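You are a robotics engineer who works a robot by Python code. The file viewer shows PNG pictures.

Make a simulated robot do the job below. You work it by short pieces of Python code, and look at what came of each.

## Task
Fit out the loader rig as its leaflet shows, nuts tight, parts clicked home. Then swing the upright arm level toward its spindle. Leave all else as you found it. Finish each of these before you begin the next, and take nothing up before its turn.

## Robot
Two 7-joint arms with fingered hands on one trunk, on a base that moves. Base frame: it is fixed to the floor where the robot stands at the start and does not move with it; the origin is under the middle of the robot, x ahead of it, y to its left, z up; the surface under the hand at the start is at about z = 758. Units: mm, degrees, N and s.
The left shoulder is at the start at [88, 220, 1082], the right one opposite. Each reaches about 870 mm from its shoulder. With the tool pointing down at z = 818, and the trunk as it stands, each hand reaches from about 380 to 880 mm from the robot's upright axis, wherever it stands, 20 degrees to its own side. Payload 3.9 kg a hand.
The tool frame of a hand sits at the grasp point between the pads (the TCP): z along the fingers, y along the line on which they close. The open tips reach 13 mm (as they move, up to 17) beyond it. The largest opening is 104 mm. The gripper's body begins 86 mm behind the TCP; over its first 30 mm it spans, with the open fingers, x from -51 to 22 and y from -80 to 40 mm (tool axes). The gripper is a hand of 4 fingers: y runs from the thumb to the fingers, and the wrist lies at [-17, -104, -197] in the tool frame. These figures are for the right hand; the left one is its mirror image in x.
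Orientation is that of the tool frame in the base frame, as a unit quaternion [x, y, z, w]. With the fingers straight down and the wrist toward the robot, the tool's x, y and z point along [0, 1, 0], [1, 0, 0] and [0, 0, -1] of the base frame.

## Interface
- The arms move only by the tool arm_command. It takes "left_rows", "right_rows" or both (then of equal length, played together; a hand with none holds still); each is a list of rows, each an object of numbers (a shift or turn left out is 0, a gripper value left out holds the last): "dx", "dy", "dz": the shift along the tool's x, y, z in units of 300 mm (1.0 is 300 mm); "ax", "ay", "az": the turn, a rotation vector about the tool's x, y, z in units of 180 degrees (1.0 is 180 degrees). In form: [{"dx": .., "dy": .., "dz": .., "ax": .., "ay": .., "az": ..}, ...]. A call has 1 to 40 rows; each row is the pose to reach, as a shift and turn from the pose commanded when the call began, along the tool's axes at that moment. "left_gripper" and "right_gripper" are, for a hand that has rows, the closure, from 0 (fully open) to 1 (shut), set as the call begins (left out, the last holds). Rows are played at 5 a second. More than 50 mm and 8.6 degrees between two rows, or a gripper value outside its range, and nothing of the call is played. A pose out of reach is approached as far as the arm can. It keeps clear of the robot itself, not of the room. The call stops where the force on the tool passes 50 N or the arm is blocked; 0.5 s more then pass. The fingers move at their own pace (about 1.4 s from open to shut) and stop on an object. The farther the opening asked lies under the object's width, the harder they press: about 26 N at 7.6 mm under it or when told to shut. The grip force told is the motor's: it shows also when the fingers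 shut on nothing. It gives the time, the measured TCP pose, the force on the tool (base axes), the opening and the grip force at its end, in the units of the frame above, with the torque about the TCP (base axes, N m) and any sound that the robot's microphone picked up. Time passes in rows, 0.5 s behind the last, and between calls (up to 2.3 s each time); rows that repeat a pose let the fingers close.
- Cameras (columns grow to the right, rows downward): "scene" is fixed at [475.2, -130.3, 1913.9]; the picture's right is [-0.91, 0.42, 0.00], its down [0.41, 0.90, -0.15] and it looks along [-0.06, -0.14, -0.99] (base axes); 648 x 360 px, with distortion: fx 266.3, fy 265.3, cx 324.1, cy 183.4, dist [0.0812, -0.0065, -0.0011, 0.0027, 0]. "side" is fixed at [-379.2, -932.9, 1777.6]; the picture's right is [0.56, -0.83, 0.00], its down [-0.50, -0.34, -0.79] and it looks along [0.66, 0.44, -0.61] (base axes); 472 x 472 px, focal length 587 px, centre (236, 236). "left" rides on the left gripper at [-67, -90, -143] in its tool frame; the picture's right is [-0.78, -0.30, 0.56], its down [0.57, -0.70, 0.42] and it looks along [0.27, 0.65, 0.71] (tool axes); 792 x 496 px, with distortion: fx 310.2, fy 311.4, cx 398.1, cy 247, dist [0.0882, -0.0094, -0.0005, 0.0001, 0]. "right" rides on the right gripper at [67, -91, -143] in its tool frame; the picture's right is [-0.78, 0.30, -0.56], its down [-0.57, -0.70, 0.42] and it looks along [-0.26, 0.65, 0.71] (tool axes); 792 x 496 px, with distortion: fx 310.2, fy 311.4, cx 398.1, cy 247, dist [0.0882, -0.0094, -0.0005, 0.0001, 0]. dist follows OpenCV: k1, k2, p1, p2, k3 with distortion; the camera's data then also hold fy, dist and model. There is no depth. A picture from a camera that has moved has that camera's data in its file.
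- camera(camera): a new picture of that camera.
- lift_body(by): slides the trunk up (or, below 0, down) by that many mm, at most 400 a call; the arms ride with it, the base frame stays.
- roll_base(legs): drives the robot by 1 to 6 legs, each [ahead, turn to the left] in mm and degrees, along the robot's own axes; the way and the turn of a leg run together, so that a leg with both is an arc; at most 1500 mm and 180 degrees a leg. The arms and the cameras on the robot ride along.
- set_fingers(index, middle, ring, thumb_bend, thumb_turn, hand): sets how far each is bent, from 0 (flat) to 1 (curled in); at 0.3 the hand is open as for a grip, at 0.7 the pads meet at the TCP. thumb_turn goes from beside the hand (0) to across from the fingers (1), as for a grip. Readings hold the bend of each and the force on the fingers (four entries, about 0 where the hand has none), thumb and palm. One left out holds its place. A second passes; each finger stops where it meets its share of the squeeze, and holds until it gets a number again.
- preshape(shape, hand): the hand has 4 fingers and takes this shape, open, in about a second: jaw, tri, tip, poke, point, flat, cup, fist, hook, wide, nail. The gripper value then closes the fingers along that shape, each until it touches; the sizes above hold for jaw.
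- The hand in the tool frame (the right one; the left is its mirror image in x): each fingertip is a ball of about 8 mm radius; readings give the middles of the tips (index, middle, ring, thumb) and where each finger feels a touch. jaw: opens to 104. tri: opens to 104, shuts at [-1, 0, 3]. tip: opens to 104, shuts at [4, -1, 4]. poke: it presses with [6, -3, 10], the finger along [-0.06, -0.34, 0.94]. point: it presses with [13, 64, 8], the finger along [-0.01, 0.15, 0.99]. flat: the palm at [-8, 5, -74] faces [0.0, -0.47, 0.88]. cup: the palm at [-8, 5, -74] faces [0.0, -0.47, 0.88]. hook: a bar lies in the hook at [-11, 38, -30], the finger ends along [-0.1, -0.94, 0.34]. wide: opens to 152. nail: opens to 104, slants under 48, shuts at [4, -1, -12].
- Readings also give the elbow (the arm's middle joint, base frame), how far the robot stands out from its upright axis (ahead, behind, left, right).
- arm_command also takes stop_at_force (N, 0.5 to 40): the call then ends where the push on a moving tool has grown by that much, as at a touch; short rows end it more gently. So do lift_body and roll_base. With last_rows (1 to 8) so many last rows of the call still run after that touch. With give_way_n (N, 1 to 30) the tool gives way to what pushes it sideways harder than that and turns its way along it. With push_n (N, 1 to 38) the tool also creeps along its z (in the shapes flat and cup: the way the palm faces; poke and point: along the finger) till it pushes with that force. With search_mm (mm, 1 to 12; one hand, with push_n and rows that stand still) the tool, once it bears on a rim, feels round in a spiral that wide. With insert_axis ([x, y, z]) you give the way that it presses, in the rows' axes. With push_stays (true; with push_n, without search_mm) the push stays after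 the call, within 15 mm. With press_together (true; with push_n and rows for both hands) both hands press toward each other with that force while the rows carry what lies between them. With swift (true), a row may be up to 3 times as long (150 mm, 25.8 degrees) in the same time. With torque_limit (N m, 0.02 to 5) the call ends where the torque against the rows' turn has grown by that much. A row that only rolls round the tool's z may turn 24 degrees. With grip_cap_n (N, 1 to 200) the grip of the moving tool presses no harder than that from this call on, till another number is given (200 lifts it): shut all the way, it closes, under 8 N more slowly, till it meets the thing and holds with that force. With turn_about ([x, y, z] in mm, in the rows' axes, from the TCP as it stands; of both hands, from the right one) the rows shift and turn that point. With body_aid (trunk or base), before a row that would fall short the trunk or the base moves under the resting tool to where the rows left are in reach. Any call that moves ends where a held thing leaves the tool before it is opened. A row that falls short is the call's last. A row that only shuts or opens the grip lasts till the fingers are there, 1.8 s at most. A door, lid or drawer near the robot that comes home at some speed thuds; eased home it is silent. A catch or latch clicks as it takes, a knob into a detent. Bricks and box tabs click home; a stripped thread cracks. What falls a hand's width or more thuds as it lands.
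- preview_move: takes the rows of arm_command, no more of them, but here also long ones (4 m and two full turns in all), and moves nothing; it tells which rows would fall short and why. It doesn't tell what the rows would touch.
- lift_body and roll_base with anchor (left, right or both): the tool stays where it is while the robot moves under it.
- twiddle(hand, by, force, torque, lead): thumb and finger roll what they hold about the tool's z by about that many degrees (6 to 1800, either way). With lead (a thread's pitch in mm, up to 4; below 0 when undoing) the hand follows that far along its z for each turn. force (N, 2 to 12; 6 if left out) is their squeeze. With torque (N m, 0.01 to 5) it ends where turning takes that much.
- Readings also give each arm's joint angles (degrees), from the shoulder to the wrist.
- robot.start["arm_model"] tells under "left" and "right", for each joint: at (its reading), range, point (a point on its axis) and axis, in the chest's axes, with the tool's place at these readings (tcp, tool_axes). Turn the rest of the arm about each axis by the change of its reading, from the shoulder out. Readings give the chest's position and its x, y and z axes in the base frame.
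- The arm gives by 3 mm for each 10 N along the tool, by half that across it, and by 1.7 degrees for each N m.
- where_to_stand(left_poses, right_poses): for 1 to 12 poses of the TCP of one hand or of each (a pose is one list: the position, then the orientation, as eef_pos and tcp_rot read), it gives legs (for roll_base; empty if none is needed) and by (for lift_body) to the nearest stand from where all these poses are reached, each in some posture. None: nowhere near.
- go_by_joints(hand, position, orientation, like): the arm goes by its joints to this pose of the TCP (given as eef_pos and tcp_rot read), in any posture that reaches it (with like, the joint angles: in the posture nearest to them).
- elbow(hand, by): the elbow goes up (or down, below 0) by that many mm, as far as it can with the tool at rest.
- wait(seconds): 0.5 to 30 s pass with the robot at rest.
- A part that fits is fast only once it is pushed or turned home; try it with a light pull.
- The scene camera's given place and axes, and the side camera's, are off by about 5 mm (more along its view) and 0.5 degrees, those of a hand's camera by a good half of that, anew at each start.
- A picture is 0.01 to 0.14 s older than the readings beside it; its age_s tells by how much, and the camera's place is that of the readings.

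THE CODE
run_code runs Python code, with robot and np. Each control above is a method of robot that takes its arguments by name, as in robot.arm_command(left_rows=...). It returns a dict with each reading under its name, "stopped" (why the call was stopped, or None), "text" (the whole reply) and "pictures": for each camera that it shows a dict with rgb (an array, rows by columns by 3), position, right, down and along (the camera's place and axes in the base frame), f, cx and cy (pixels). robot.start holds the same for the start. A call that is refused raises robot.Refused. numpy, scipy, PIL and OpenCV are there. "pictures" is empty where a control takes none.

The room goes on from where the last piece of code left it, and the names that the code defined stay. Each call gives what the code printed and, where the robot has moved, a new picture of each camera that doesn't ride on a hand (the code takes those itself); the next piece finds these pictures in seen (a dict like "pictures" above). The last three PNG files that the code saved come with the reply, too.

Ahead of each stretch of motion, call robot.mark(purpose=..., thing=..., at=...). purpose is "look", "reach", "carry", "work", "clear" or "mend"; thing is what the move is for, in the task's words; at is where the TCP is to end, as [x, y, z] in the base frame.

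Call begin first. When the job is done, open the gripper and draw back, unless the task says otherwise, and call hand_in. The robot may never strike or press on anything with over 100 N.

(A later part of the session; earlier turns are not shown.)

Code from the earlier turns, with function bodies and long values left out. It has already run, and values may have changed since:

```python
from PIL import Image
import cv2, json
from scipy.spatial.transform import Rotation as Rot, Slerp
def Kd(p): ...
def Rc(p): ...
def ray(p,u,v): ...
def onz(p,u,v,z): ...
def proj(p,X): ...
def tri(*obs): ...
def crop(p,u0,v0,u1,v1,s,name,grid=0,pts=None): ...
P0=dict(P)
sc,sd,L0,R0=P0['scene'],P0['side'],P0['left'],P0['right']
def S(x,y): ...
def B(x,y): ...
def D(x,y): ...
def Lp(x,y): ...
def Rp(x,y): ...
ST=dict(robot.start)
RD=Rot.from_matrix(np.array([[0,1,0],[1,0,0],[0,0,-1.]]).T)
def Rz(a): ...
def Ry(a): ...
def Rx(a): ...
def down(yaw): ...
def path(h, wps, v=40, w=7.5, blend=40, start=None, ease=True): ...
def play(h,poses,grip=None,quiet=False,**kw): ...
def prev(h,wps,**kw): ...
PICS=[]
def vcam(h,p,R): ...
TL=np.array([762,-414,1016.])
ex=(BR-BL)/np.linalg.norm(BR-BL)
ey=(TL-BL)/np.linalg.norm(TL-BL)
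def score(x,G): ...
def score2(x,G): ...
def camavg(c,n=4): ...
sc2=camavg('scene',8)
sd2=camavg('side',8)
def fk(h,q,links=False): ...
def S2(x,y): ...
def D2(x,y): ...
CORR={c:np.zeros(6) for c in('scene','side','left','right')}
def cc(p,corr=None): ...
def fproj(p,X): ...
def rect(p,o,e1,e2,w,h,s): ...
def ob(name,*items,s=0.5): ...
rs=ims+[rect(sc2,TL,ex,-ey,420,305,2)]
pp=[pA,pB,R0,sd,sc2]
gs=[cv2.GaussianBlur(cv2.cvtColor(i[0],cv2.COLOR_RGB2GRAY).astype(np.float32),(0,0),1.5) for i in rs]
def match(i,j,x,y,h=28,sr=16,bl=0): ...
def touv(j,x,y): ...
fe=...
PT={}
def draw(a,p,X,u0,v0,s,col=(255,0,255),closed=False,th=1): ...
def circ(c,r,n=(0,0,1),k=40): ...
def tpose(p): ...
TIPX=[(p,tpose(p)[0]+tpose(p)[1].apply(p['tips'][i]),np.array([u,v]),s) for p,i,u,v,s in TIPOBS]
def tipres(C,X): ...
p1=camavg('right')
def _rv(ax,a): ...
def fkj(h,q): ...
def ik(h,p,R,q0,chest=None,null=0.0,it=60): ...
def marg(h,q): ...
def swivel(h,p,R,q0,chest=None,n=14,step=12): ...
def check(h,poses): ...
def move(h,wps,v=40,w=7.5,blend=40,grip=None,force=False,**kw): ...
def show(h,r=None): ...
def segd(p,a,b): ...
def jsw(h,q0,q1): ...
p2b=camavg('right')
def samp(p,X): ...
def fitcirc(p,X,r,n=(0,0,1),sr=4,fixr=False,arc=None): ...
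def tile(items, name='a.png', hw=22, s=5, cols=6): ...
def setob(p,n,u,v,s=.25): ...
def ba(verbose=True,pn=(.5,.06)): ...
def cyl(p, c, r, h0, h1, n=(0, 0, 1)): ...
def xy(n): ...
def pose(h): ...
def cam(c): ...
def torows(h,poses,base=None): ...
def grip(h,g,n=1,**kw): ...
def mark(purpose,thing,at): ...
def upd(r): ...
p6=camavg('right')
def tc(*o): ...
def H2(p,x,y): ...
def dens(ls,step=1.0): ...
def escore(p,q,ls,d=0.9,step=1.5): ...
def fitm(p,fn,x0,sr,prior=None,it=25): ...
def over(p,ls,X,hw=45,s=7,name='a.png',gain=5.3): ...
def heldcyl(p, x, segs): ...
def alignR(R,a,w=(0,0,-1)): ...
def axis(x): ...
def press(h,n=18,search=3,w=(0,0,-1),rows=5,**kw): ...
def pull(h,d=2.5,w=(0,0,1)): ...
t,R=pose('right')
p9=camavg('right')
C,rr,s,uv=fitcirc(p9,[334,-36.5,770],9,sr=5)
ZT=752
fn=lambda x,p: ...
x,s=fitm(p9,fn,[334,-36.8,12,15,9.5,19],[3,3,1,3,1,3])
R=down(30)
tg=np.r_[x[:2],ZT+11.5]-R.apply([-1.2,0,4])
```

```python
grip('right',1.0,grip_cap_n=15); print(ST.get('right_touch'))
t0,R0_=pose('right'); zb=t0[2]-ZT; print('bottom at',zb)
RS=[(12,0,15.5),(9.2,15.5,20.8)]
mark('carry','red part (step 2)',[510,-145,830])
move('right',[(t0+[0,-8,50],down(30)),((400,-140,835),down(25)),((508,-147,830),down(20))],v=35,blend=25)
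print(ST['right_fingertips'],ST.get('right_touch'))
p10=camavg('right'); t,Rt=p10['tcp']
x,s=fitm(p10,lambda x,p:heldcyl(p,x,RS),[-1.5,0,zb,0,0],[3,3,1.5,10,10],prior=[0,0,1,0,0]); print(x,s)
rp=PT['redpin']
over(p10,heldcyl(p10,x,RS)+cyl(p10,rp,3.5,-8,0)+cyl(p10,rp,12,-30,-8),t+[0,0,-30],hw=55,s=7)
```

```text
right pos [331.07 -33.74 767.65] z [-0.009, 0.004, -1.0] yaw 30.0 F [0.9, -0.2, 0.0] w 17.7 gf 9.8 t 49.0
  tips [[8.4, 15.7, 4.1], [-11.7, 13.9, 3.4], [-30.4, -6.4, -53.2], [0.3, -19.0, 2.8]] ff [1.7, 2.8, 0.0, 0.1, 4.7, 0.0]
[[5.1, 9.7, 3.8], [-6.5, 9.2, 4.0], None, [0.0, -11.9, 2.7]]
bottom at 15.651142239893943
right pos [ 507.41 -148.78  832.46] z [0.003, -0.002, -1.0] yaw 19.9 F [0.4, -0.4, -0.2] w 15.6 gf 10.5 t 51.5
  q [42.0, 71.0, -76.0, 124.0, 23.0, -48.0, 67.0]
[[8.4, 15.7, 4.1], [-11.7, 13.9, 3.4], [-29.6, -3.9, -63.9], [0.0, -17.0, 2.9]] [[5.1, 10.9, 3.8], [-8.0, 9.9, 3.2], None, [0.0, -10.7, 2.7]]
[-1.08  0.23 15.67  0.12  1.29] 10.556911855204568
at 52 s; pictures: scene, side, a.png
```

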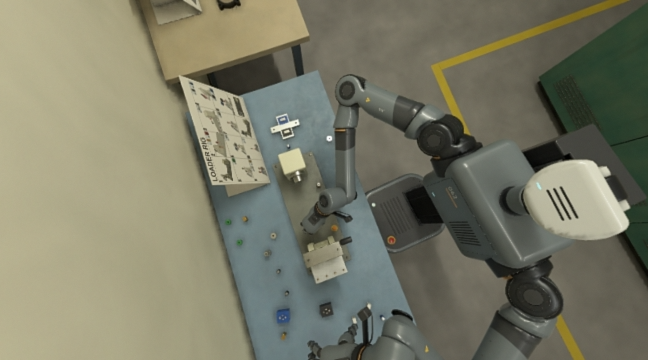

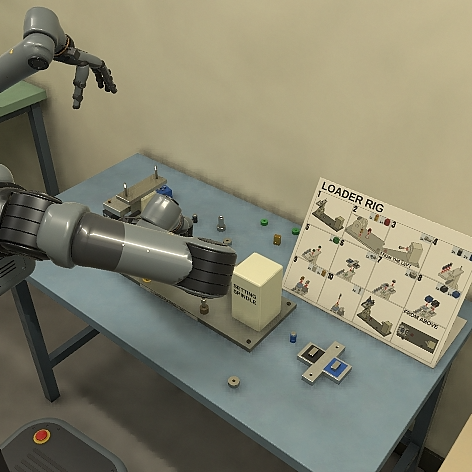

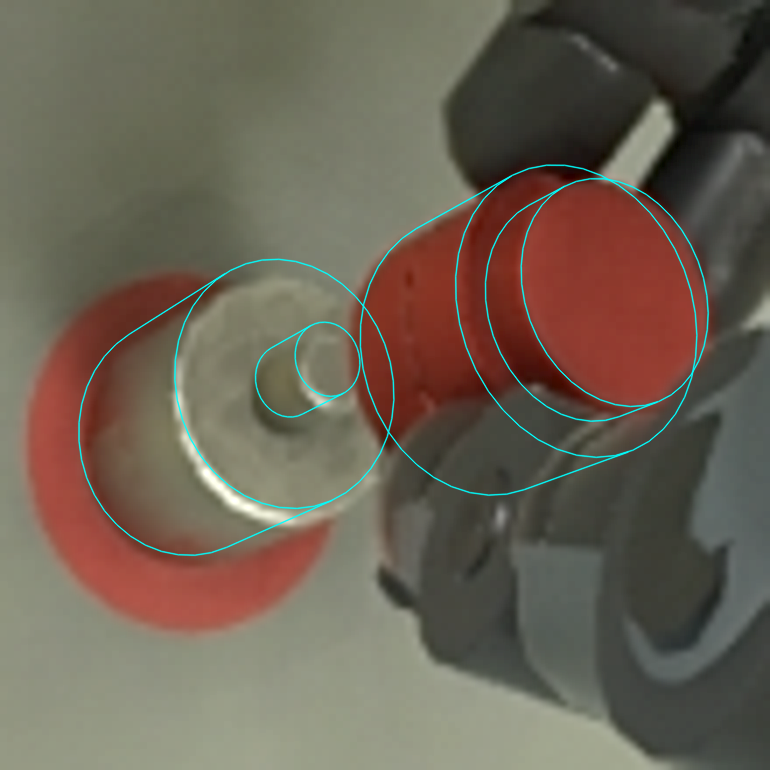

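```python
xh=x
fn=lambda y,p: cyl(p,[y[0],y[1],0],3.5,786.3,794.3)+cyl(p,[y[0],y[1],0],12,764.5,786.3)+[circ([y[0],y[1],764.5],18)]
y,s=fitm(p10,fn,rp[:2],[3,3]); print(y,s)
R=p10['tcp'][1]; tg=np.r_[y,798]-R.apply(xh[:3])
mark('carry','red part (step 2)',tg)
move('right',[(tg,R)],v=15)
mark('work','red part (step 2)',tg-[0,0,12])
r=press('right',14,3)
t,R=pose('right'); print('bottom',t+R.apply(xh[:3]))
if 'snap' in r['text']: pull('right',3.5)
p11=camavg('right'); over(p11,fn(y,p11)[4:]+cyl(p11,[y[0],y[1],786.3],9.2,15.5,20.8),t+[0,0,-15],hw=45,s=5)
```

```text
[ 508.68 -145.41] 12.182139088313072
right pos [ 509.02 -144.88  812.26] z [0.003, -0.005, -1.0] yaw 19.9 F [0.3, 0.1, -0.2] w 15.6 gf 10.2 t 52.5
  q [40.0, 68.0, -76.0, 121.0, 20.0, -47.0, 68.0]
right pos [ 509.65 -144.55  802.16] z [0.012, -0.004, -1.0] yaw 20.0 F [-2.7, 0.0, 3.9] w 17.5 gf 15.2 t 55.1
  > the right tool went since the first touch: [1.0, 0.3, -1.3]
  > heard: snap
  > stopped in row 5 (right hand): it sank and bears again, or is held from two sides; the commanded pose is now the measured one
  moved [  0.62   0.32 -10.1 ] ff [7.0, 8.3, 0.1, 0.0, 15.2, 0.1] meanF [0.63, 0.52, 5.17]
bottom [ 510.42 -145.55  786.51]
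right pos [ 510.04 -143.77  803.71] z [0.011, -0.002, -1.0] yaw 19.9 F [-3.4, 1.2, -0.9] w 15.4 gf 15.2 t 56.3
  pull: moved 1.5 of 3.5, force -0.2 [-2.66  0.49  0.18]
at 56 s; pictures: scene, side, a.png
```

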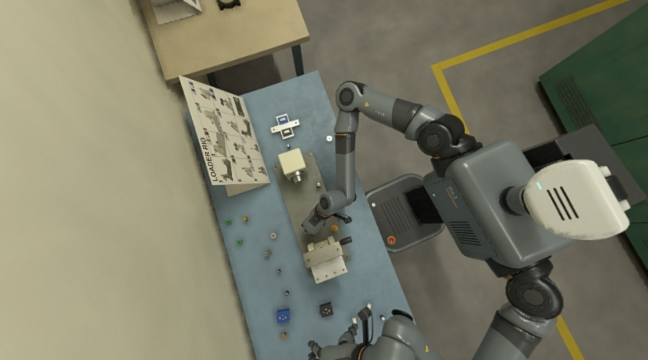

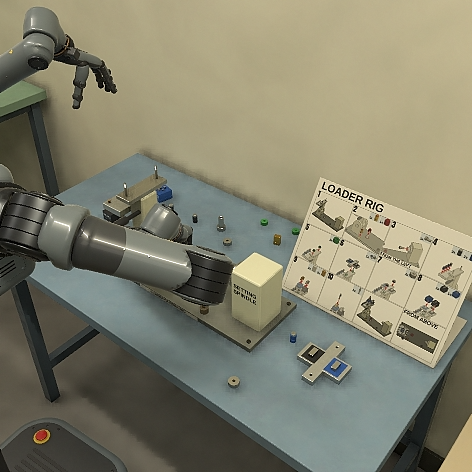

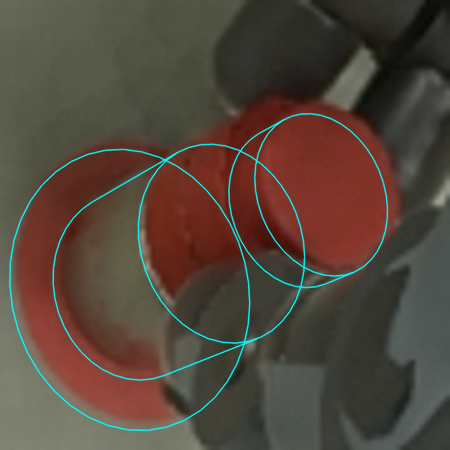

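```python
f=pull('right',1.8); assert f>2
t,R=pose('right')
mark('clear','red part (step 2)',t+[0,0,28])
grip('right',0.66)
mark('reach','bush (step 3)',[740,-127,822])
move('right',[(t+[0,-3,32],R),((620,-180,845),down(20)),((739,-127,822),down(20))],v=40,blend=25,grip=0.68)
p12=camavg('right')
C,rr,s,uv=fitcirc(p12,PT['bush'],4.9,sr=3); print(C,rr)
fn=lambda x,p: cyl(p,[x[0],x[1],ZT],x[2],0,x[3])+cyl(p,[x[0],x[1],ZT],8,x[3],x[4])+[circ([x[0],x[1],ZT+x[4]],4.9)]
x,s=fitm(p12,fn,[C[0],C[1],13,10,40],[2,2,1,3,2]); print(x,s); xb=x
a=over(p12,fn(x,p12),[740,-127,775],hw=40,s=6,name=None)
nose=np.array([499,-332,865.])
ts=[a]+[over(p,[circ(nose,16,(0.094,.9955,0))],nose,hw=60,s=4,name=None) for p in(R0,p2b)]
Image.fromarray(np.hstack(ts)).save('a.png')
```

```text
right pos [ 510.08 -143.84  804.06] z [0.01, -0.002, -1.0] yaw 19.9 F [-2.5, 1.2, -3.4] w 15.4 gf 15.4 t 57.2
  pull: moved 0.3 of 1.8, force 3.7 [-2.38  1.88 -3.71]
right pos [ 510.26 -144.11  803.87] z [0.013, -0.002, -1.0] yaw 19.9 F [-0.4, -0.9, -0.5] w 34.6 gf 0.0 t 59.0
  tips [[9.5, 26.4, 3.1], [-10.6, 25.5, 3.4], [-29.5, -8.0, -54.2], [0.4, -26.9, 2.9]] ff [0.0, 0.0, 0.0, 0.0, 0.1, 0.1]
right pos [ 738.58 -127.52  823.13] z [-0.004, 0.0, -1.0] yaw 20.0 F [0.2, -0.8, -1.0] w 32.8 gf 0.2 t 61.3
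  q [64.0, 38.0, -77.0, 66.0, 59.0, -37.0, 33.0]
[ 737.99 -129.02  792.06] 4.128000000000001
[ 737.88 -128.85   13.26   11.21   40.14] 11.42128008142613
Traceback (most recent call last):
  File "code37", line 15, in <module>
    Image.fromarray(np.hstack(ts)).save('a.png')
                    ~~~~~~~~~^^^^
ValueError: all the input array dimensions except for the concatenation axis must match exactly, but along dimension 0, the array at index 0 has size 480 and the array at index 2 has size 416
at 61 s; pictures: scene, side
```

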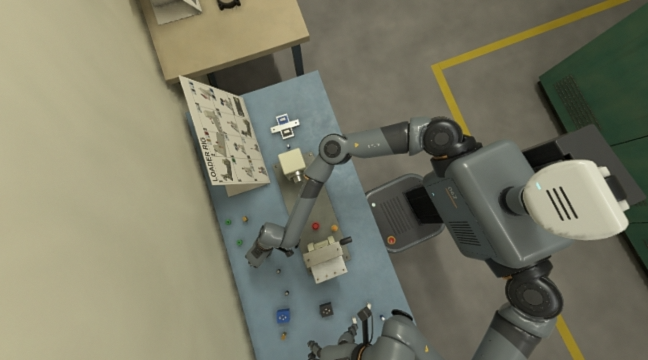

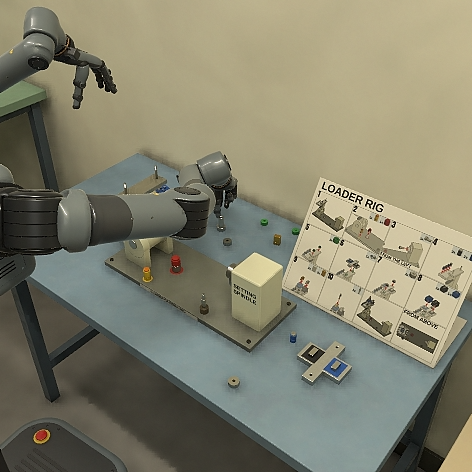

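```python
def over(p,ls,X,hw=45,s=7,name='a.png',gain=5.3,txt=None):
    q=cc(p);u,v=np.round(fproj(q,X)[0]).astype(int); im=np.pad(p['rgb'],((400,400),(400,400),(0,0)))
    hw,hv=(hw,hw) if np.isscalar(hw) else hw
    u=int(np.clip(u,-100,890));v=int(np.clip(v,-100,590))
    a=crop(im,u-hw+400,v-hv+400,u+hw+400,v+hv+400,s,None); a=np.clip(a.astype(float)**0.75*gain,0,255).astype(np.uint8)
    for l in ls: draw(a,q,l,u-hw,v-hv,s,(0,255,255))
    cv2.putText(a,txt or '%d,%d x%g'%(u-hw,v-hv,s),(3,12),0,0.42,(255,255,0),1)
    if name: Image.fromarray(a).save(name)
    return a
def row(ts,name='a.png'):
    H=max(t.shape[0] for t in ts); Image.fromarray(np.hstack([np.pad(t,((0,H-t.shape[0]),(0,4),(0,0))) for t in ts])).save(name)
V=np.array([0.094,0.9955,0]);U=np.array([0.9955,-0.094,0])
row([over(p12,fn(xb,p12),[740,-127,775],hw=40,s=5,name=None)]+[over(p,[circ(nose,16,V)],nose,hw=hw,s=200//hw,name=None,gain=4.2) for p,hw in((R0,50),(sc2,20),(sd2,25))])
```

```text
at 61 s; pictures: a.png
```

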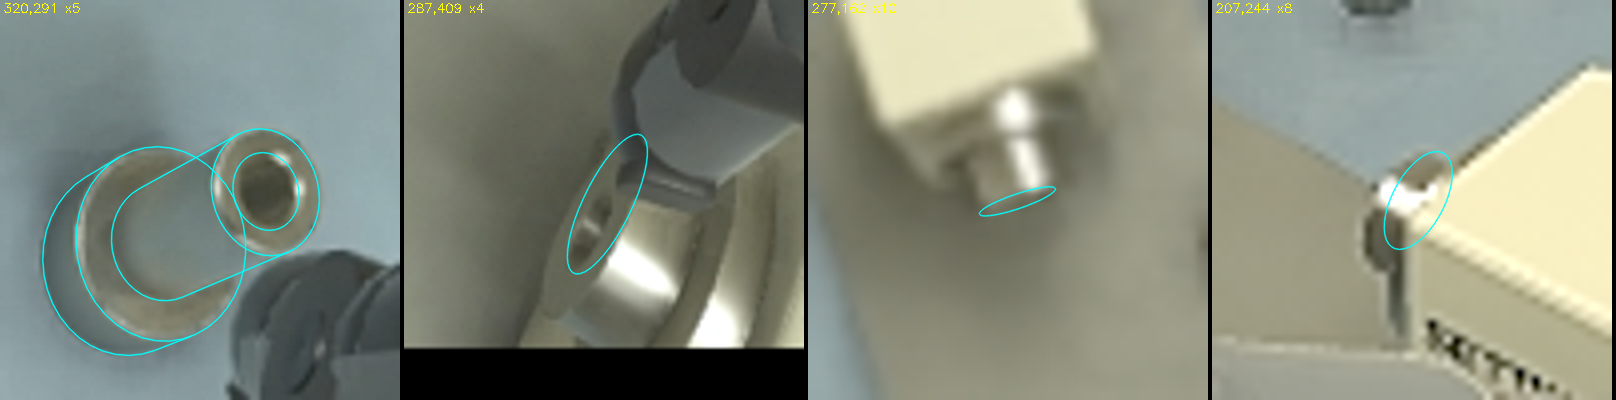

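```python
nose,e=tc((R0,333,467.5),S2(497,280)); print(nose,e)
R=down(20); tg=np.r_[xb[:2]+[.5,.3],786]-R.apply([-1.2,0,4])
mark('reach','bush (step 3)',tg)
move('right',[(tg,R)],v=20,grip=0.74)
grip('right',1.0,grip_cap_n=16); print(ST.get('right_touch'))
t0,_=pose('right'); zbb=t0[2]-ZT; print('bottom at',zbb)
np.set_printoptions(precision=1)
RHO=Rot.from_matrix(np.array([[0,0,1],[1,0,0],[0,1,0.]]).T)
for yaw,pit in[(-5,0),(-25,0),(-25,20),(-5,20),(-35,30)]:
  for c in[(520,-190,1030),(560,-180,1050)]:
    G=Rz(yaw)*Rx(-pit); Rr=G*RHO; a=-Rr.apply([0,0,1]); Rl=G*Rx(-45)*RD
    q,e,ps=ik('right',np.array(c)+a*30,Rr,ST['right_joint angles'],null=1,it=100); print(yaw,pit,c,'R',np.round(q),round(e,1),ps[3],end=' ')
    q,e,ps=ik('left',np.array(c,float),Rl,ST['left_joint angles'],null=1,it=100); print('L',np.round(q),round(e,1),ps[3])
for tl in(35,45,55):
  for d in(45,5):
    q,e,ps=ik('left',nose+V*d,Rz(-5.4)*Rx(-tl)*RD,ST['left_joint angles'],null=1,it=100); print(tl,d,np.round(q),round(e,1),ps[3],ps[5],ps[6])
np.set_printoptions(precision=2)
```

```text
[ 496.16 -338.88  844.5 ] [3.1, 3.1]
right pos [ 737.96 -127.22  789.8 ] z [-0.002, 0.002, -1.0] yaw 20.0 F [0.7, 0.6, 0.0] w 26.0 gf 0.0 t 62.2
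  q [62.0, 35.0, -80.0, 61.0, 59.0, -33.0, 33.0]
right pos [ 738.12 -127.4   789.86] z [-0.002, 0.002, -1.0] yaw 20.0 F [0.3, 0.4, -0.1] w 8.4 gf 16.2 t 63.9
  tips [[8.2, 13.4, 3.1], [-11.3, 11.5, 4.0], [-30.2, -7.2, -59.9], [-0.1, -11.6, 1.9]] ff [7.1, 7.8, 0.0, 0.1, 14.2, 0.0]
[[3.9, 9.2, 3.0], [-6.8, 6.8, 3.8], None, [-0.5, -4.5, 3.2]]
bottom at 37.8644476977023
-5 0 (520, -190, 1030) R [ -8.  26.  16. 120. 100. -55.  32.] 0.0 [  55.1 -355.   939.5] L [ 46.  19. -54. 111.  23. -64.  93.] 0.0 [ 303.9  265.1 1018.6]
-5 0 (560, -180, 1050) R [ -1.  29.  13. 115.  98. -52.  36.] 0.0 [  95.1 -368.3  947.7] L [ 51.  21. -51. 106.  31. -62.  90.] 0.0 [ 323.2  269.2 1045.1]
-25 0 (520, -190, 1030) R [-24.  51.  -7. 131.  36.  -1.  97.] 0.0 [  -9.4 -440.4 1021.1] L [ 52.  25. -52. 106.  52. -53.  68.] 0.0 [ 326.2  285.8 1055.7]
-25 0 (560, -180, 1050) R [-14.  47.  -8. 129.  42.  -9.  92.] 0.0 [  31.8 -429.9  997.5] L [ 57.  26. -49.  99.  60. -53.  62.] 0.0 [ 340.2  281.2 1078.2]
-25 20 (520, -190, 1030) R [-23.  62.  -2. 138.  29. -20. 105.] 0.0 [   9.5 -476.2 1068.3] L [ 41.  22. -45. 104.  63. -42.  60.] 0.0 [ 289.7  287.6 1009.2]
-25 20 (560, -180, 1050) R [-10.  58.  -5. 134.  36. -29.  99.] 0.0 [  56.2 -467.3 1042. ] L [ 46.  22. -41.  97.  71. -44.  54.] 0.0 [ 309.2  280.1 1029.3]
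-5 20 (520, -190, 1030) R [-10.  56.   9. 127.  97. -39.  43.] 0.0 [  54.4 -466.4 1040.7] L [ 30.  15. -48. 111.  20. -46.  90.] 0.0 [241.2 262.9 962.1]
-5 20 (560, -180, 1050) R [  0.  61.   2. 122.  96. -37.  47.] 0.0 [  99.2 -474.6 1056.5] L [ 36.  17. -45. 107.  28. -45.  88.] 0.0 [269.7 266.2 984.4]
-35 30 (520, -190, 1030) R [-17.  52.  -5. 144.  17. -47. 106.] 8.9 [  21.  -447.7 1020.2] L [ 40.  16. -36.  93.  89. -48.  35.] 0.0 [ 288.   261.2 1000.5]
-35 30 (560, -180, 1050) R [ -4.  46.  -7. 140.  21. -55. 101.] 0.0 [  77.7 -427.5  992.1] L [ 46.  14. -31.  85.  92. -53.  32.] 0.0 [ 308.   246.8 1020.2]
35 45 [ 46.  -0. -73.  76.   6. -51. 101.] 0.0 [282.4 166.3 998.7] [ 408.3 -158.3  995.8] [ 438.9 -186.5  959.9]
35 5 [ 52.  -6. -77.  67.   9. -49. 107.] 0.0 [ 290.6  130.2 1020.7] [ 404.5 -198.1  995.8] [ 435.1 -226.3  959.9]
45 45 [ 38.   0. -68.  76.   1. -41. 101.] 0.0 [255.  176.9 972.9] [ 410.6 -134.1  971.6] [ 440.6 -168.1  940.5]
45 5 [ 43.  -6. -72.  67.  -0. -39. 108.] 0.0 [265.6 143.2 990.9] [ 406.8 -173.9  971.6] [ 436.9 -207.9  940.5]
55 45 [ 30.  -1. -63.  75.  -3. -29. 101.] 0.0 [226.1 178.5 953.3] [ 412.5 -114.4  943.4] [ 442.  -153.3  918.3]
55 5 [ 35.  -7. -66.  66.  -8. -27. 109.] 0.0 [235.8 145.6 967.6] [ 408.7 -154.2  943.4] [ 438.3 -193.1  918.3]
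at 64 s; pictures: scene, side
```

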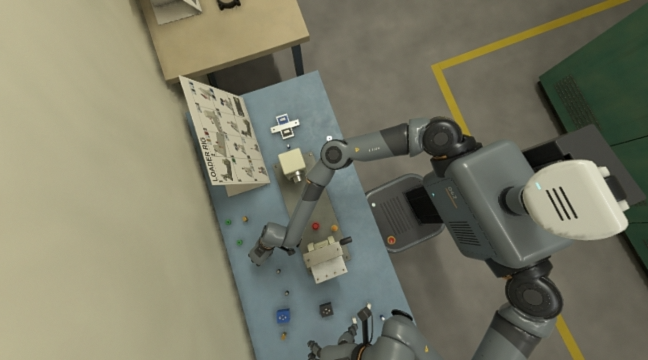

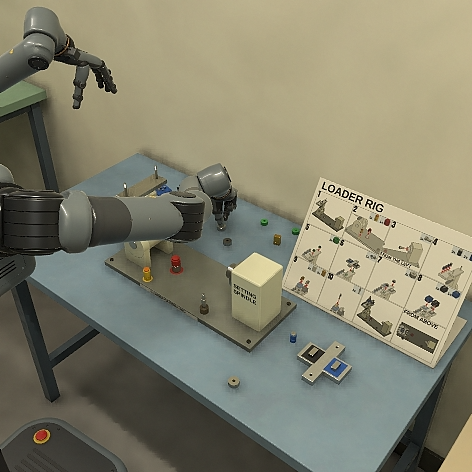

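```python
def toolpt(p,u,v,xp):
    t,Rt=p['tcp']; o,w=ray(cc(p),u,v); o=Rt.inv().apply(o-t); w=Rt.inv().apply(w); return o+w*(xp-o[0])/w[0]
for n,(a,b,xp) in dict(MCP=(1000,420,12),PIP=(862,487,12),DIP=(805,555,10),tCMC=(1050,600,0),tMCP=(905,700,0),tIP=(830,695,0)).items(): print(n,toolpt(p6,a/2,b/2,xp))
for n,(a,b,xp) in dict(MCP=(1000,420,13),PIP=(880,437,13),DIP=(830,460,12),tMCP=(890,740,0),tIP=(755,830,0)).items(): print('open',n,toolpt(p1,a/2,b/2,xp))
O=np.array([519.,-46,0])
def rig(u,v,z): return O+u*U+v*V+[0,0,z]
def torig(X): X=np.array(X,float)-O; return np.stack([X@U,X@V,X[...,2]],-1)
BOX={'base':(-92,92,-415,82,750,765),'ears':(-53,53,-42,42,765,876),'col':(-30,30,-21,21,876,977),'top':(-66,66,-23,23,977,985),'shelf':(-60,60,20,93,912,929),'spindle':(-43,43,-405,-318,765,913),'table':(-230,420,-800,420,700,752)}
CAP={'handle':(rig(-104,-10,930),rig(-28,-10,930),10),'stud1':(rig(-51,0,985),rig(-51,0,1018),3.5),'stud2':(rig(51,0,985),rig(51,0,1018),3.5),'yel':(np.array([440,-103,770.]),np.array([440,-103,790.]),10),'red':(np.array([509,-145,770.]),np.array([509,-145,798.]),12),'shaft':(np.array([425,-296,770.]),np.array([425,-296,817.]),7),'nose':(rig(0,-318,845),rig(0,-305,845),17)}
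def handcaps(h,w=20,shape='tri'):
    k=np.clip(w/100,0,1); y=w/2+7
    C=[]
    for i,(x0,x1) in enumerate([(12,8),(-11,-11),(-35,-31)]):
        M=np.array([x0,22,-70.]);Pp=np.array([x0,40+8*k,-34-4*k]);Dd=np.array([x1,27+30*k,-10-6*k]);T=np.array([x1,y,4.])
        if (shape=='tri' and i==2) or (shape in('tip','nail') and i>0): Pp=np.array([x0,28,-25.]);Dd=np.array([x1,2,-30.]);T=np.array([x1,-6,-54.])
        C+=[(M,Pp,12,'f%d'%i),(Pp,Dd,10,'f%d'%i),(Dd,T,8,'tip%d'%i)]
    M=np.array([0,-42-14*k,-55+3*k]);Ip=np.array([0,-24-36*k,-20.]);T=np.array([0,-y,3.])
    C+=[(np.array([-2,-40,-95.]),M,20,'th'),(M,Ip,12,'th'),(Ip,T,8.5,'tip3')]
    for x in(4,-33): C+=[(np.array([x,20,-74.]),np.array([x,-45,-118.]),19,'palm')]
    C+=[(np.array([-17,-48,-122.]),np.array([-17,-71,-153.]),36,'hub'),(np.array([67,-91,-143.]),np.array([72,-103,-157.]),20,'cam'),(np.array([72,-103,-157.]),np.array([10,-70,-150.]),10,'cam')]
    m=np.array([1 if h=='right' else -1,1,1]); return [(a*m,b*m,r,n) for a,b,r,n in C]
def armcaps(h,q,chest=None):
    chest=np.array(ST['chest position']) if chest is None else np.array(chest)
    p,Rr,J,ps=fkj(h,q); ps=ps+chest; ax=J[3:].T/200
    e=ps[4]+ax[4]*((ps[5]-ps[4])@ax[4])
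    return [(ps[1],ps[3],52,'upper'),(ps[3],ps[3],62,'elbow'),(ps[3],ps[4],50,'fore'),(ps[4],e,40,'fore'),(e,ps[5],42,'wrist'),(ps[5],ps[6],42,'wrist')]
def worldcaps(h,t,R,w=20,shape='tri'): return [(t+R.apply(a),t+R.apply(b),r,n) for a,b,r,n in handcaps(h,w,shape)]
def clear(caps,top=4,skip=()):
    out={}
    for a,b,r,n in caps:
        X=a+(b-a)*np.linspace(0,1,max(2,int(np.linalg.norm(b-a)/5)))[:,None]; Y=torig(X)
        for k,bx in BOX.items():
            lo=np.array(bx[::2]);hi=np.array(bx[1::2]); d=np.linalg.norm(np.maximum(0,np.maximum(lo-Y,Y-hi)),axis=1).min()-r; out[n,k]=min(out.get((n,k),1e9),d)
        for k,(c,d_,rr) in CAP.items():
            s=np.clip((X-c)@(d_-c)/((d_-c)@(d_-c)+1e-9),0,1)[:,None]; d=np.linalg.norm(X-c-s*(d_-c),axis=1).min()-r-rr; out[n,k]=min(out.get((n,k),1e9),d)
    return [(n,k,round(float(d))) for (n,k),d in sorted(out.items(),key=lambda a:a[1]) if n not in skip and k not in skip][:top]
def drawcaps(p,caps,box,s):
    a=crop(p,*box,s,None); q=cc(p)
    for A,B_,r,n in caps:
        for X in(A,B_): draw(a,q,circ(X,r,X-q['position']),box[0],box[1],s,(0,255,255))
        e=np.cross(B_-A+1e-6,A-q['position']);e*=r/np.linalg.norm(e)
        for sg in(1,-1): draw(a,q,np.array([A+sg*e,B_+sg*e]),box[0],box[1],s,(0,255,255))
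    return a
ch0=[0,0,1073]
caps=[]
for h in('left','right'): caps+=armcaps(h,robot.start[h+'_joint angles'],ch0)+worldcaps(h,*P0[h]['tcp'],100,'jaw')
row([drawcaps(sd,caps,(0,50,260,310),3.6),drawcaps(sc,caps,(255,50,435,360),3)])
```

```text
MCP [ 12.    16.3  -81.58]
PIP [ 12.    26.61 -33.58]
DIP [10.   15.08 -9.39]
tCMC [  0.   -22.76 -85.39]
tMCP [  0.   -34.17 -53.62]
tIP [  0.   -27.41 -27.02]
open MCP [ 13.    11.09 -83.86]
open PIP [ 13.    40.53 -38.97]
open DIP [12.   52.59 -9.26]
open tMCP [  0.   -43.42 -53.23]
open tIP [  0.   -56.46 -15.02]
at 64 s; pictures: a.png
```

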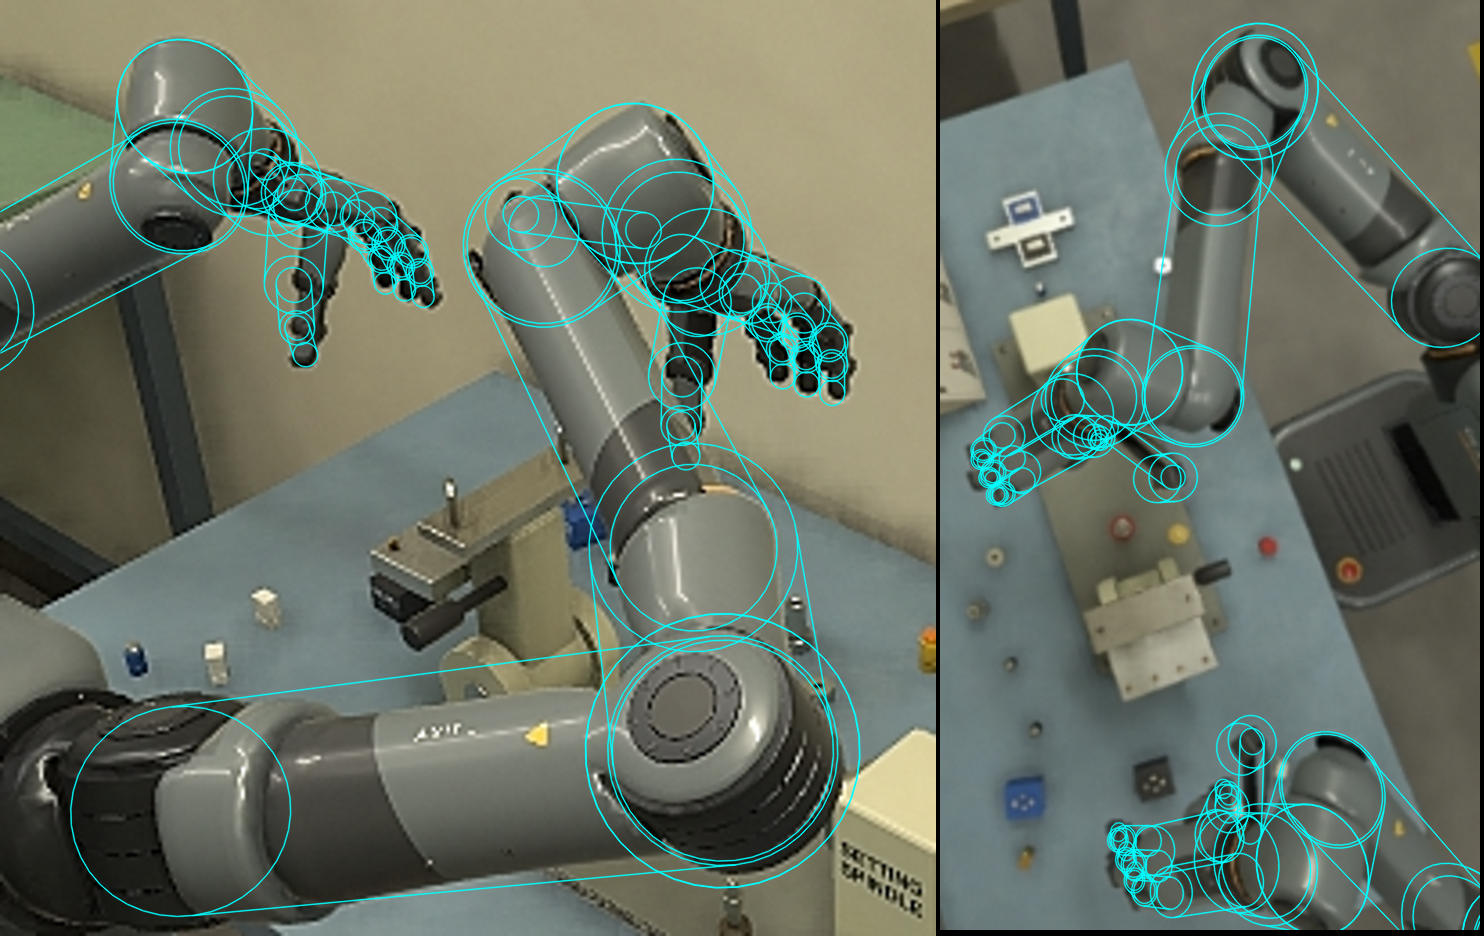

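```python
def handcaps(h,w=20,shape='tri'):
    k=np.clip((w-5)/92,0,1); y=w/2+7
    C=[]
    for i,(x0,x1) in enumerate([(12,8),(-11,-11),(-35,-31)]):
        if i==0 and shape in('tip','nail'): x1=6
        M=np.array([x0,16,-78.]);Pp=np.array([x0,29+13*k,-34-5*k]);Dd=np.array([x1,17+37*k,-9.5]);T=np.array([x1,y,4.])
        if (shape=='tri' and i==2) or (shape in('tip','nail') and i>0): Pp=np.array([x0,20,-30.]);Dd=np.array([x1,-2,-33.]);T=np.array([x1,-7,-54.])
        C+=[(M,Pp,12,'f%d'%i),(Pp,Dd,10,'f%d'%i),(Dd,T,8,'tip%d'%i)]
    M=np.array([0,-35-9*k,-53]);Ip=np.array([0,-26-31*k,-25+10*k]);T=np.array([0,-y,3.])
    C+=[(np.array([-2,-30,-92.]),M,18,'th'),(M,Ip,12,'th'),(Ip,T,8.5,'tip3')]
    for x in(4,-33): C+=[(np.array([x,15,-78.]),np.array([x,-45,-118.]),19,'palm')]
    C+=[(np.array([-17,-48,-122.]),np.array([-17,-71,-153.]),36,'hub'),(np.array([67,-91,-143.]),np.array([72,-103,-157.]),18,'cam'),(np.array([72,-103,-157.]),np.array([10,-70,-150.]),10,'cam')]
    m=np.array([1 if h=='right' else -1,1,1]); return [(a*m,b*m,r,n) for a,b,r,n in C]
def armcaps(h,q,chest=None):
    chest=np.array(ST['chest position']) if chest is None else np.array(chest)
    p,Rr,J,ps=fkj(h,q); ps=ps+chest; ax=J[3:].T/200
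    e=ps[4]+ax[4]*((ps[5]-ps[4])@ax[4])
    return [(ps[1],ps[3],50,'upper'),(ps[3],ps[3],58,'elbow'),(ps[3],ps[4],45,'fore'),(ps[4],e,35,'fore'),(e,ps[5],40,'wrist'),(ps[5],ps[6],42,'wrist')]
def ev(h,t,R,w=20,shape='tri',q0=None,lift=0,dx=(0,0),skip=(),pr=''):
    ch=np.array(ST['chest position'])+[dx[0],dx[1],lift]
    q,e,ps=ik(h,np.array(t,float),R,ST[h+'_joint angles'] if q0 is None else q0,ch,null=1,it=80)
    print(pr,np.round(q).astype(int).tolist(),'e%.0f m%.0f'%(e,marg(h,q).min()),'el',np.round(ps[3]).tolist(),clear(armcaps(h,q,ch)+worldcaps(h,np.array(t,float),R,w,shape),3,skip)); return q
RIG=Rz(-5.4)
for tl in(30,45):
  for ro in(0,15,30):
    for d in(50,6):
      ev('left',nose+V*d,RIG*Ry(-ro)*Rx(-tl)*RD,26,'tip',skip=('tip0','tip3'),pr='%d %d %d'%(tl,ro,d))
```

```text
30 0 50 [50, 0, -75, 76, 10, -56, 101] e0 m23 el [294.0, 162.0, 1011.0] [('fore', 'handle', 40), ('f0', 'nose', 42), ('th', 'shaft', 49)]
30 0 6 [57, -7, -79, 66, 13, -53, 106] e0 m16 el [300.0, 121.0, 1037.0] [('f0', 'nose', 9), ('th', 'nose', 16), ('f0', 'spindle', 20)]
30 15 50 [40, -2, -74, 74, -17, -51, 104] e0 m21 el [258.0, 164.0, 978.0] [('th', 'shaft', 40), ('f0', 'nose', 41), ('th', 'nose', 51)]
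30 15 6 [47, -9, -79, 64, -14, -51, 111] e0 m14 el [269.0, 124.0, 1002.0] [('f0', 'nose', 9), ('th', 'nose', 15), ('f0', 'spindle', 20)]
30 30 50 [32, -4, -73, 68, -46, -45, 113] e0 m19 el [226.0, 162.0, 956.0] [('th', 'shaft', 33), ('f0', 'nose', 41), ('th', 'nose', 51)]
30 30 6 [39, -11, -78, 58, -43, -47, 120] e0 m12 el [240.0, 122.0, 980.0] [('f0', 'nose', 8), ('th', 'nose', 15), ('f0', 'spindle', 20)]
45 0 50 [37, 1, -68, 77, 1, -41, 101] e0 m24 el [254.0, 181.0, 971.0] [('fore', 'handle', 33), ('wrist', 'top', 36), ('wrist', 'handle', 41)]
45 0 6 [43, -5, -71, 68, 0, -39, 108] e0 m18 el [265.0, 144.0, 990.0] [('f0', 'nose', 11), ('th', 'nose', 17), ('f0', 'spindle', 23)]
45 15 50 [28, -2, -65, 73, -27, -31, 106] e0 m21 el [214.0, 175.0, 947.0] [('wrist', 'handle', 35), ('th', 'shaft', 41), ('f0', 'nose', 44)]
45 15 6 [34, -8, -68, 63, -31, -31, 115] e0 m15 el [229.0, 140.0, 965.0] [('f0', 'nose', 10), ('th', 'nose', 17), ('f0', 'spindle', 23)]
45 30 50 [21, -5, -58, 65, -73, -20, 131] e0 m18 el [186.0, 168.0, 936.0] [('th', 'shaft', 36), ('f0', 'nose', 44), ('wrist', 'handle', 46)]
45 30 6 [31, -9, -65, 55, -72, -25, 141] e0 m14 el [216.0, 139.0, 958.0] [('f0', 'nose', 9), ('th', 'nose', 17), ('f0', 'spindle', 23)]
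at 64 s; pictures: none, as the robot has not moved
```

```python
def simpath(h,ps,w=20,shape=None,skip=(),q0=None):
    q=np.array(ST[h+'_joint angles'] if q0 is None else q0); best=[];mm=999;shape=shape or ST[h+'_shape']
    for i,(t,R) in enumerate(ps):
        q,e,_=ik(h,t,R,q,null=1,it=16); mm=min(mm,marg(h,q).min())
        best+=[(d,n,k,i) for n,k,d in clear(armcaps(h,q)+worldcaps(h,t,R,w,shape),2,skip)]
    best.sort(); out=[]
    for b in best:
        if not any(o[1:3]==b[1:3] for o in out): out.append(b)
    print('sim',h,len(ps),'rows',out[:3],'margin %.0f'%mm,np.round(q).astype(int).tolist()); return out[0][0]
def resample(ps,n,start):
    P_=[start]+ps; T=np.linspace(0,1,len(P_)); sl=Slerp(T,Rot.concatenate([R for _,R in P_])); A=np.array([p for p,_ in P_])
    return [(np.array([np.interp(s,T,A[:,k]) for k in range(3)]),sl(s)) for s in np.linspace(0,1,n+1)[1:]]
def both(pl_,pr_,gl=None,gr=None,**kw):
    n=max(len(pl_),len(pr_)); pl_=resample(pl_,n,pose('left')); pr_=resample(pr_,n,pose('right'))
    a=dict(left_rows=torows('left',pl_),right_rows=torows('right',pr_))
    t=robot.preview_move(**a)['text']
    if 'every row is in reach' not in t or 'fall short' in t: print(t[:600]); raise RuntimeError('falls short')
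    if gl is not None: a['left_gripper']=gl
    if gr is not None: a['right_gripper']=gr
    r=upd(robot.arm_command(**a,**kw)); show('left'); show('right',r); print('  q',np.round(ST['left_joint angles']).tolist(),np.round(ST['right_joint angles']).tolist())
    if r['stopped']: raise RuntimeError('stopped')
    return r
G=Rz(-5)*Rx(-10); Rr=G*RHO; cH=np.array([545,-200,1050.]); bz=Rr.apply([0,0,1]); Rl=G*Rx(-38)*RD
tr=cH-Rr.apply([-1.2,1,zbb-5])
t0,R0_=pose('right')
pr_=path('right',[(t0+[0,0,45],R0_),((680,-215,960),Slerp([0,1],Rot.concatenate([R0_,Rr]))(.45)),(tr,Rr)],v=42,blend=60)
pl_=path('left',[(cH-Rl.apply([4,0,50]),Rl)],v=42)
simpath('right',pr_,10);simpath('left',pl_,45,'tip')
mark('carry','bush (step 3), hand-over to the left hand',tr)
r=upd(robot.preshape(shape='tip',hand='left'))
both(pl_,pr_,gl=0.55)
print(ST['left_fingertips'],ST['right_fingertips'],ST.get('right_touch'))
pl1=camavg('left');pr1=camavg('right')
row([crop(pl1,150,60,650,440,1.6,None),crop(pr1,150,60,650,440,1.6,None)])
```

```text
sim right 14 rows [(23, 'cam', 'top', 0), (28, 'wrist', 'top', 0), (76, 'cam', 'stud2', 2)] margin 26 [-6, 58, 8, 118, 115, -37, 33]
sim left 9 rows [(68, 'f2', 'stud2', 6), (78, 'tip2', 'stud2', 6), (80, 'palm', 'stud2', 8)] margin 17 [58, 32, -55, 113, 36, -58, 100]
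left pos [ 548.23 -167.11 1085.8 ] z [-0.065, -0.737, -0.672] yaw -5.2 F [0.2, -1.7, 0.2] w 45.9 gf 0.0 t 68.1
right pos [ 540.98 -231.23 1055.71] z [0.089, 0.981, -0.174] yaw -5.1 F [0.5, 0.8, -0.5] w 8.5 gf 15.5 t 68.1
  q [50.0, 22.0, -46.0, 112.0, 33.0, -65.0, 90.0] [-5.0, 79.0, -1.0, 115.0, 150.0, -25.0, 10.0]
[[-9.8, 29.7, 3.9], [11.6, -3.1, -46.1], [29.4, -6.9, -53.9], [-0.2, -31.7, 3.4]] [[8.0, 11.2, 3.1], [-11.6, 11.5, 3.1], [-29.5, -5.1, -65.1], [-0.1, -11.6, 1.9]] [[4.6, 8.4, 2.9], [-6.4, 7.2, 4.1], None, [0.0, -4.5, 2.3]]
at 68 s; pictures: scene, side, a.png
```

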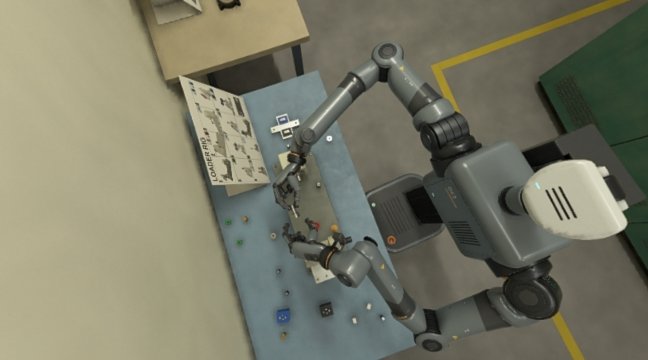

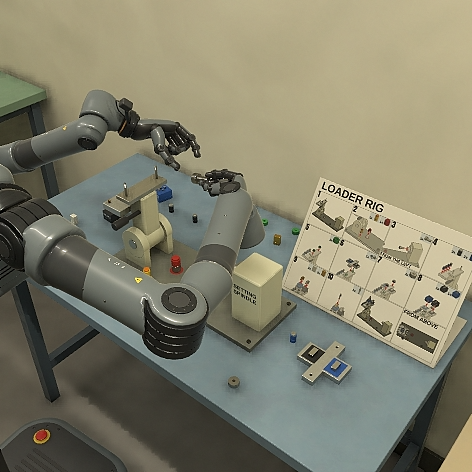

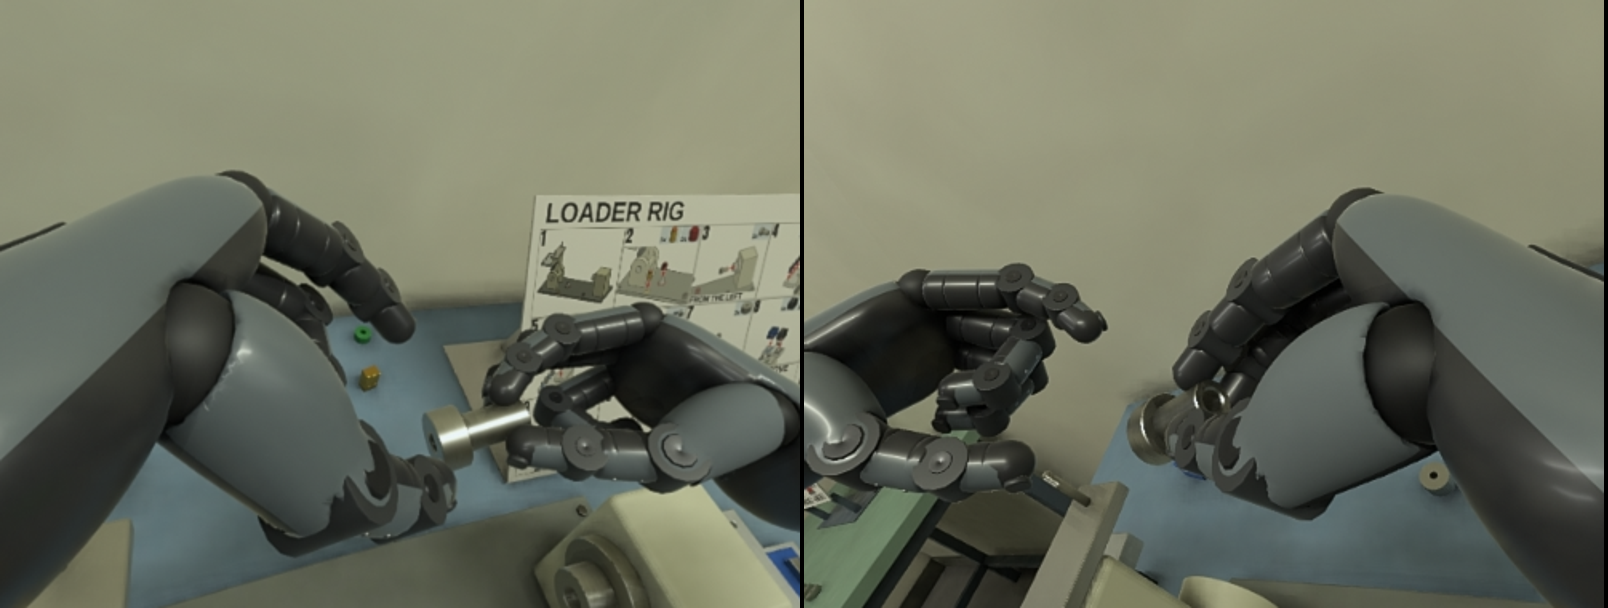

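```python
def addleaf(p,bl=2):
    rs.append(rect(p,TL,ex,-ey,420,305,2)); pp.append(p); gs.append(cv2.GaussianBlur(cv2.cvtColor(rs[-1][0],cv2.COLOR_RGB2GRAY).astype(np.float32),(0,0),1.5)); j=len(rs)-1;k=0
    for n,(i,x,y) in enumerate(fe):
        m=match(i,j,int(x/.75),int(y/.75),bl=bl)
        if m and 'lf%d'%n in PT:
            uv=np.array(touv(j,*m))
            if np.linalg.norm(fproj(cc(p),PT['lf%d'%n])[0]-uv)<4: ob('lf%d'%n,(p,*uv),s=.25);k+=1
    print('leaf matches',k)
addleaf(pl1)
for p,n in[(pl1,'green2'),(pr1,'nut2')]:
    C,rr,s,uv=fitcirc(p,PT[n],3,sr=5,fixr=True); print(n,C-PT[n],s); setob(p,n,*uv,.3)
for p in(pl1,):
    for i,(a,b) in[(0,(397,323))]: TIPX.append((p,p['tcp'][0]+p['tcp'][1].apply(p['tips'][i]),np.array([150+a/1.6-.5,60+b/1.6-.5]),1.5))
ba(); print(tipres(CORR,None))
t,Rt=pr1['tcp']
def bushm(x,p):
    n=Rt.apply(-axis(x)); c=t+Rt.apply(x[:3])
    return cyl(p,c,13.2,0,11.5,n)+cyl(p,c,8,11.5,40,n)[2:]+([circ(c,4.3,n)] if p['name']=='left' else [circ(c+40*n,4.3,n),circ(c+40*n,8,n)])
x,s=fitm([pl1,pr1],bushm,[-1.2,1.5,zbb,0,0],[4,4,3,10,10]); print(x,s); xbu=x
cB=t+Rt.apply(x[:3]); aB=Rt.apply(-axis(x))
row([over(p,bushm(x,p),cB+aB*18,hw=50,s=6,name=None,gain=4.5) for p in(pl1,pr1)])
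```

```text
leaf matches 3
green2 [0.39 1.64 0.  ] 21.771438598632812
nut2 [-0.66  1.59  0.  ] 34.41093826293945
scene [ 2.28 -2.4  -5.61  0.02 -0.07  0.04] +- [3.07 2.86 1.78 0.14 0.16 0.08]
side [ 1.39 -1.59 -3.5  -0.09 -0.02  0.26] +- [2.73 3.04 1.94 0.11 0.1  0.09]
left [ 0.49 -0.12  0.99 -0.15  0.26 -0.16] +- [0.73 0.73 1.01 0.11 0.12 0.08]
right [-2.44 -2.34 -1.73  0.22  0.35 -0.23] +- [0.5  0.49 0.68 0.08 0.07 0.05]
[-0.27 -0.83  1.01 -0.07  1.56 -0.61 -0.19 -0.26 -0.18  0.27 -1.66 -0.34 -0.17  1.26  0.4   0.28  0.38  0.85]
[-2.3   1.42 39.72  0.85 -3.37] 11.221406980946057
at 68 s; pictures: a.png
```

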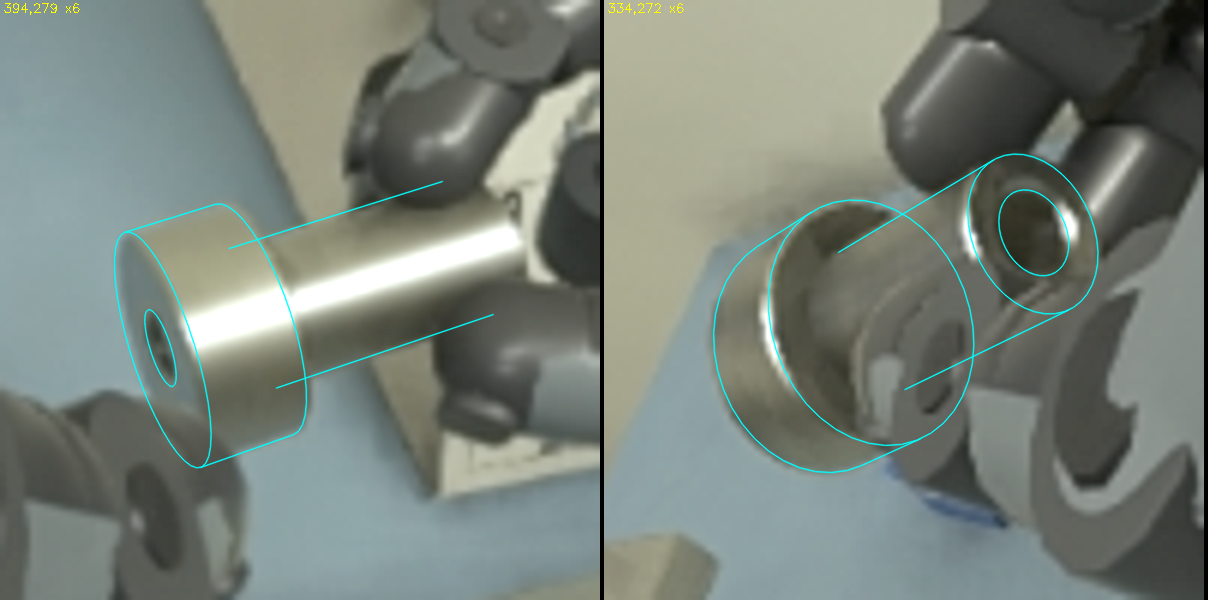

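```python
cl=np.array([-8.3,39,.5]);cl/=np.linalg.norm(cl); at=np.array([-np.cos(np.radians(38)),0,np.sin(np.radians(38))]); at-=cl*(at@cl); at/=np.linalg.norm(at); print(at)
Rl2=alignR(pose('left')[1],at,aB); tg=cB+aB*5.2-Rl2.apply([-4.3,-.5,3.7])
mark('reach','bush (step 3), hand-over',tg)
move('left',[(tg,Rl2)],v=20,w=5,grip=0.62)
print(ST['left_fingertips'])
pl2=camavg('left');pr2=camavg('right')
t,Rt=pr2['tcp']; x,s=fitm([pl2,pr2],bushm,xbu,[2,2,2,3,3]); cB=t+Rt.apply(x[:3]); aB=Rt.apply(-axis(x))
tl,Rtl=pl2['tcp']; print('flange mid in left tool',Rtl.inv().apply(cB+aB*5.2-tl),Rtl.inv().apply(aB))
tips=[tl+Rtl.apply(k) for k in pl2['tips'][[0,3]]]
row([over(p,bushm(x,p)+[circ(X,7,X-p['position']) for X in tips],cB+aB*10,hw=55,s=5,name=None,gain=4.5) for p in(pl2,pr2)])
```

```text
[-0.76 -0.17  0.62]
left pos [ 545.93 -191.89 1047.59] z [0.078, -0.744, -0.663] yaw 8.0 F [-0.6, 0.9, 0.2] w 37.4 gf 0.1 t 69.2
  q [46.0, 15.0, -53.0, 108.0, 14.0, -71.0, 105.0]
[[-8.7, 25.4, 4.1], [11.6, -3.1, -46.1], [29.4, -6.9, -53.9], [-0.2, -27.9, 2.3]]
flange mid in left tool [-4.23 -0.96  4.94] [-0.76 -0.18  0.63]
at 69 s; pictures: scene, side, a.png
```

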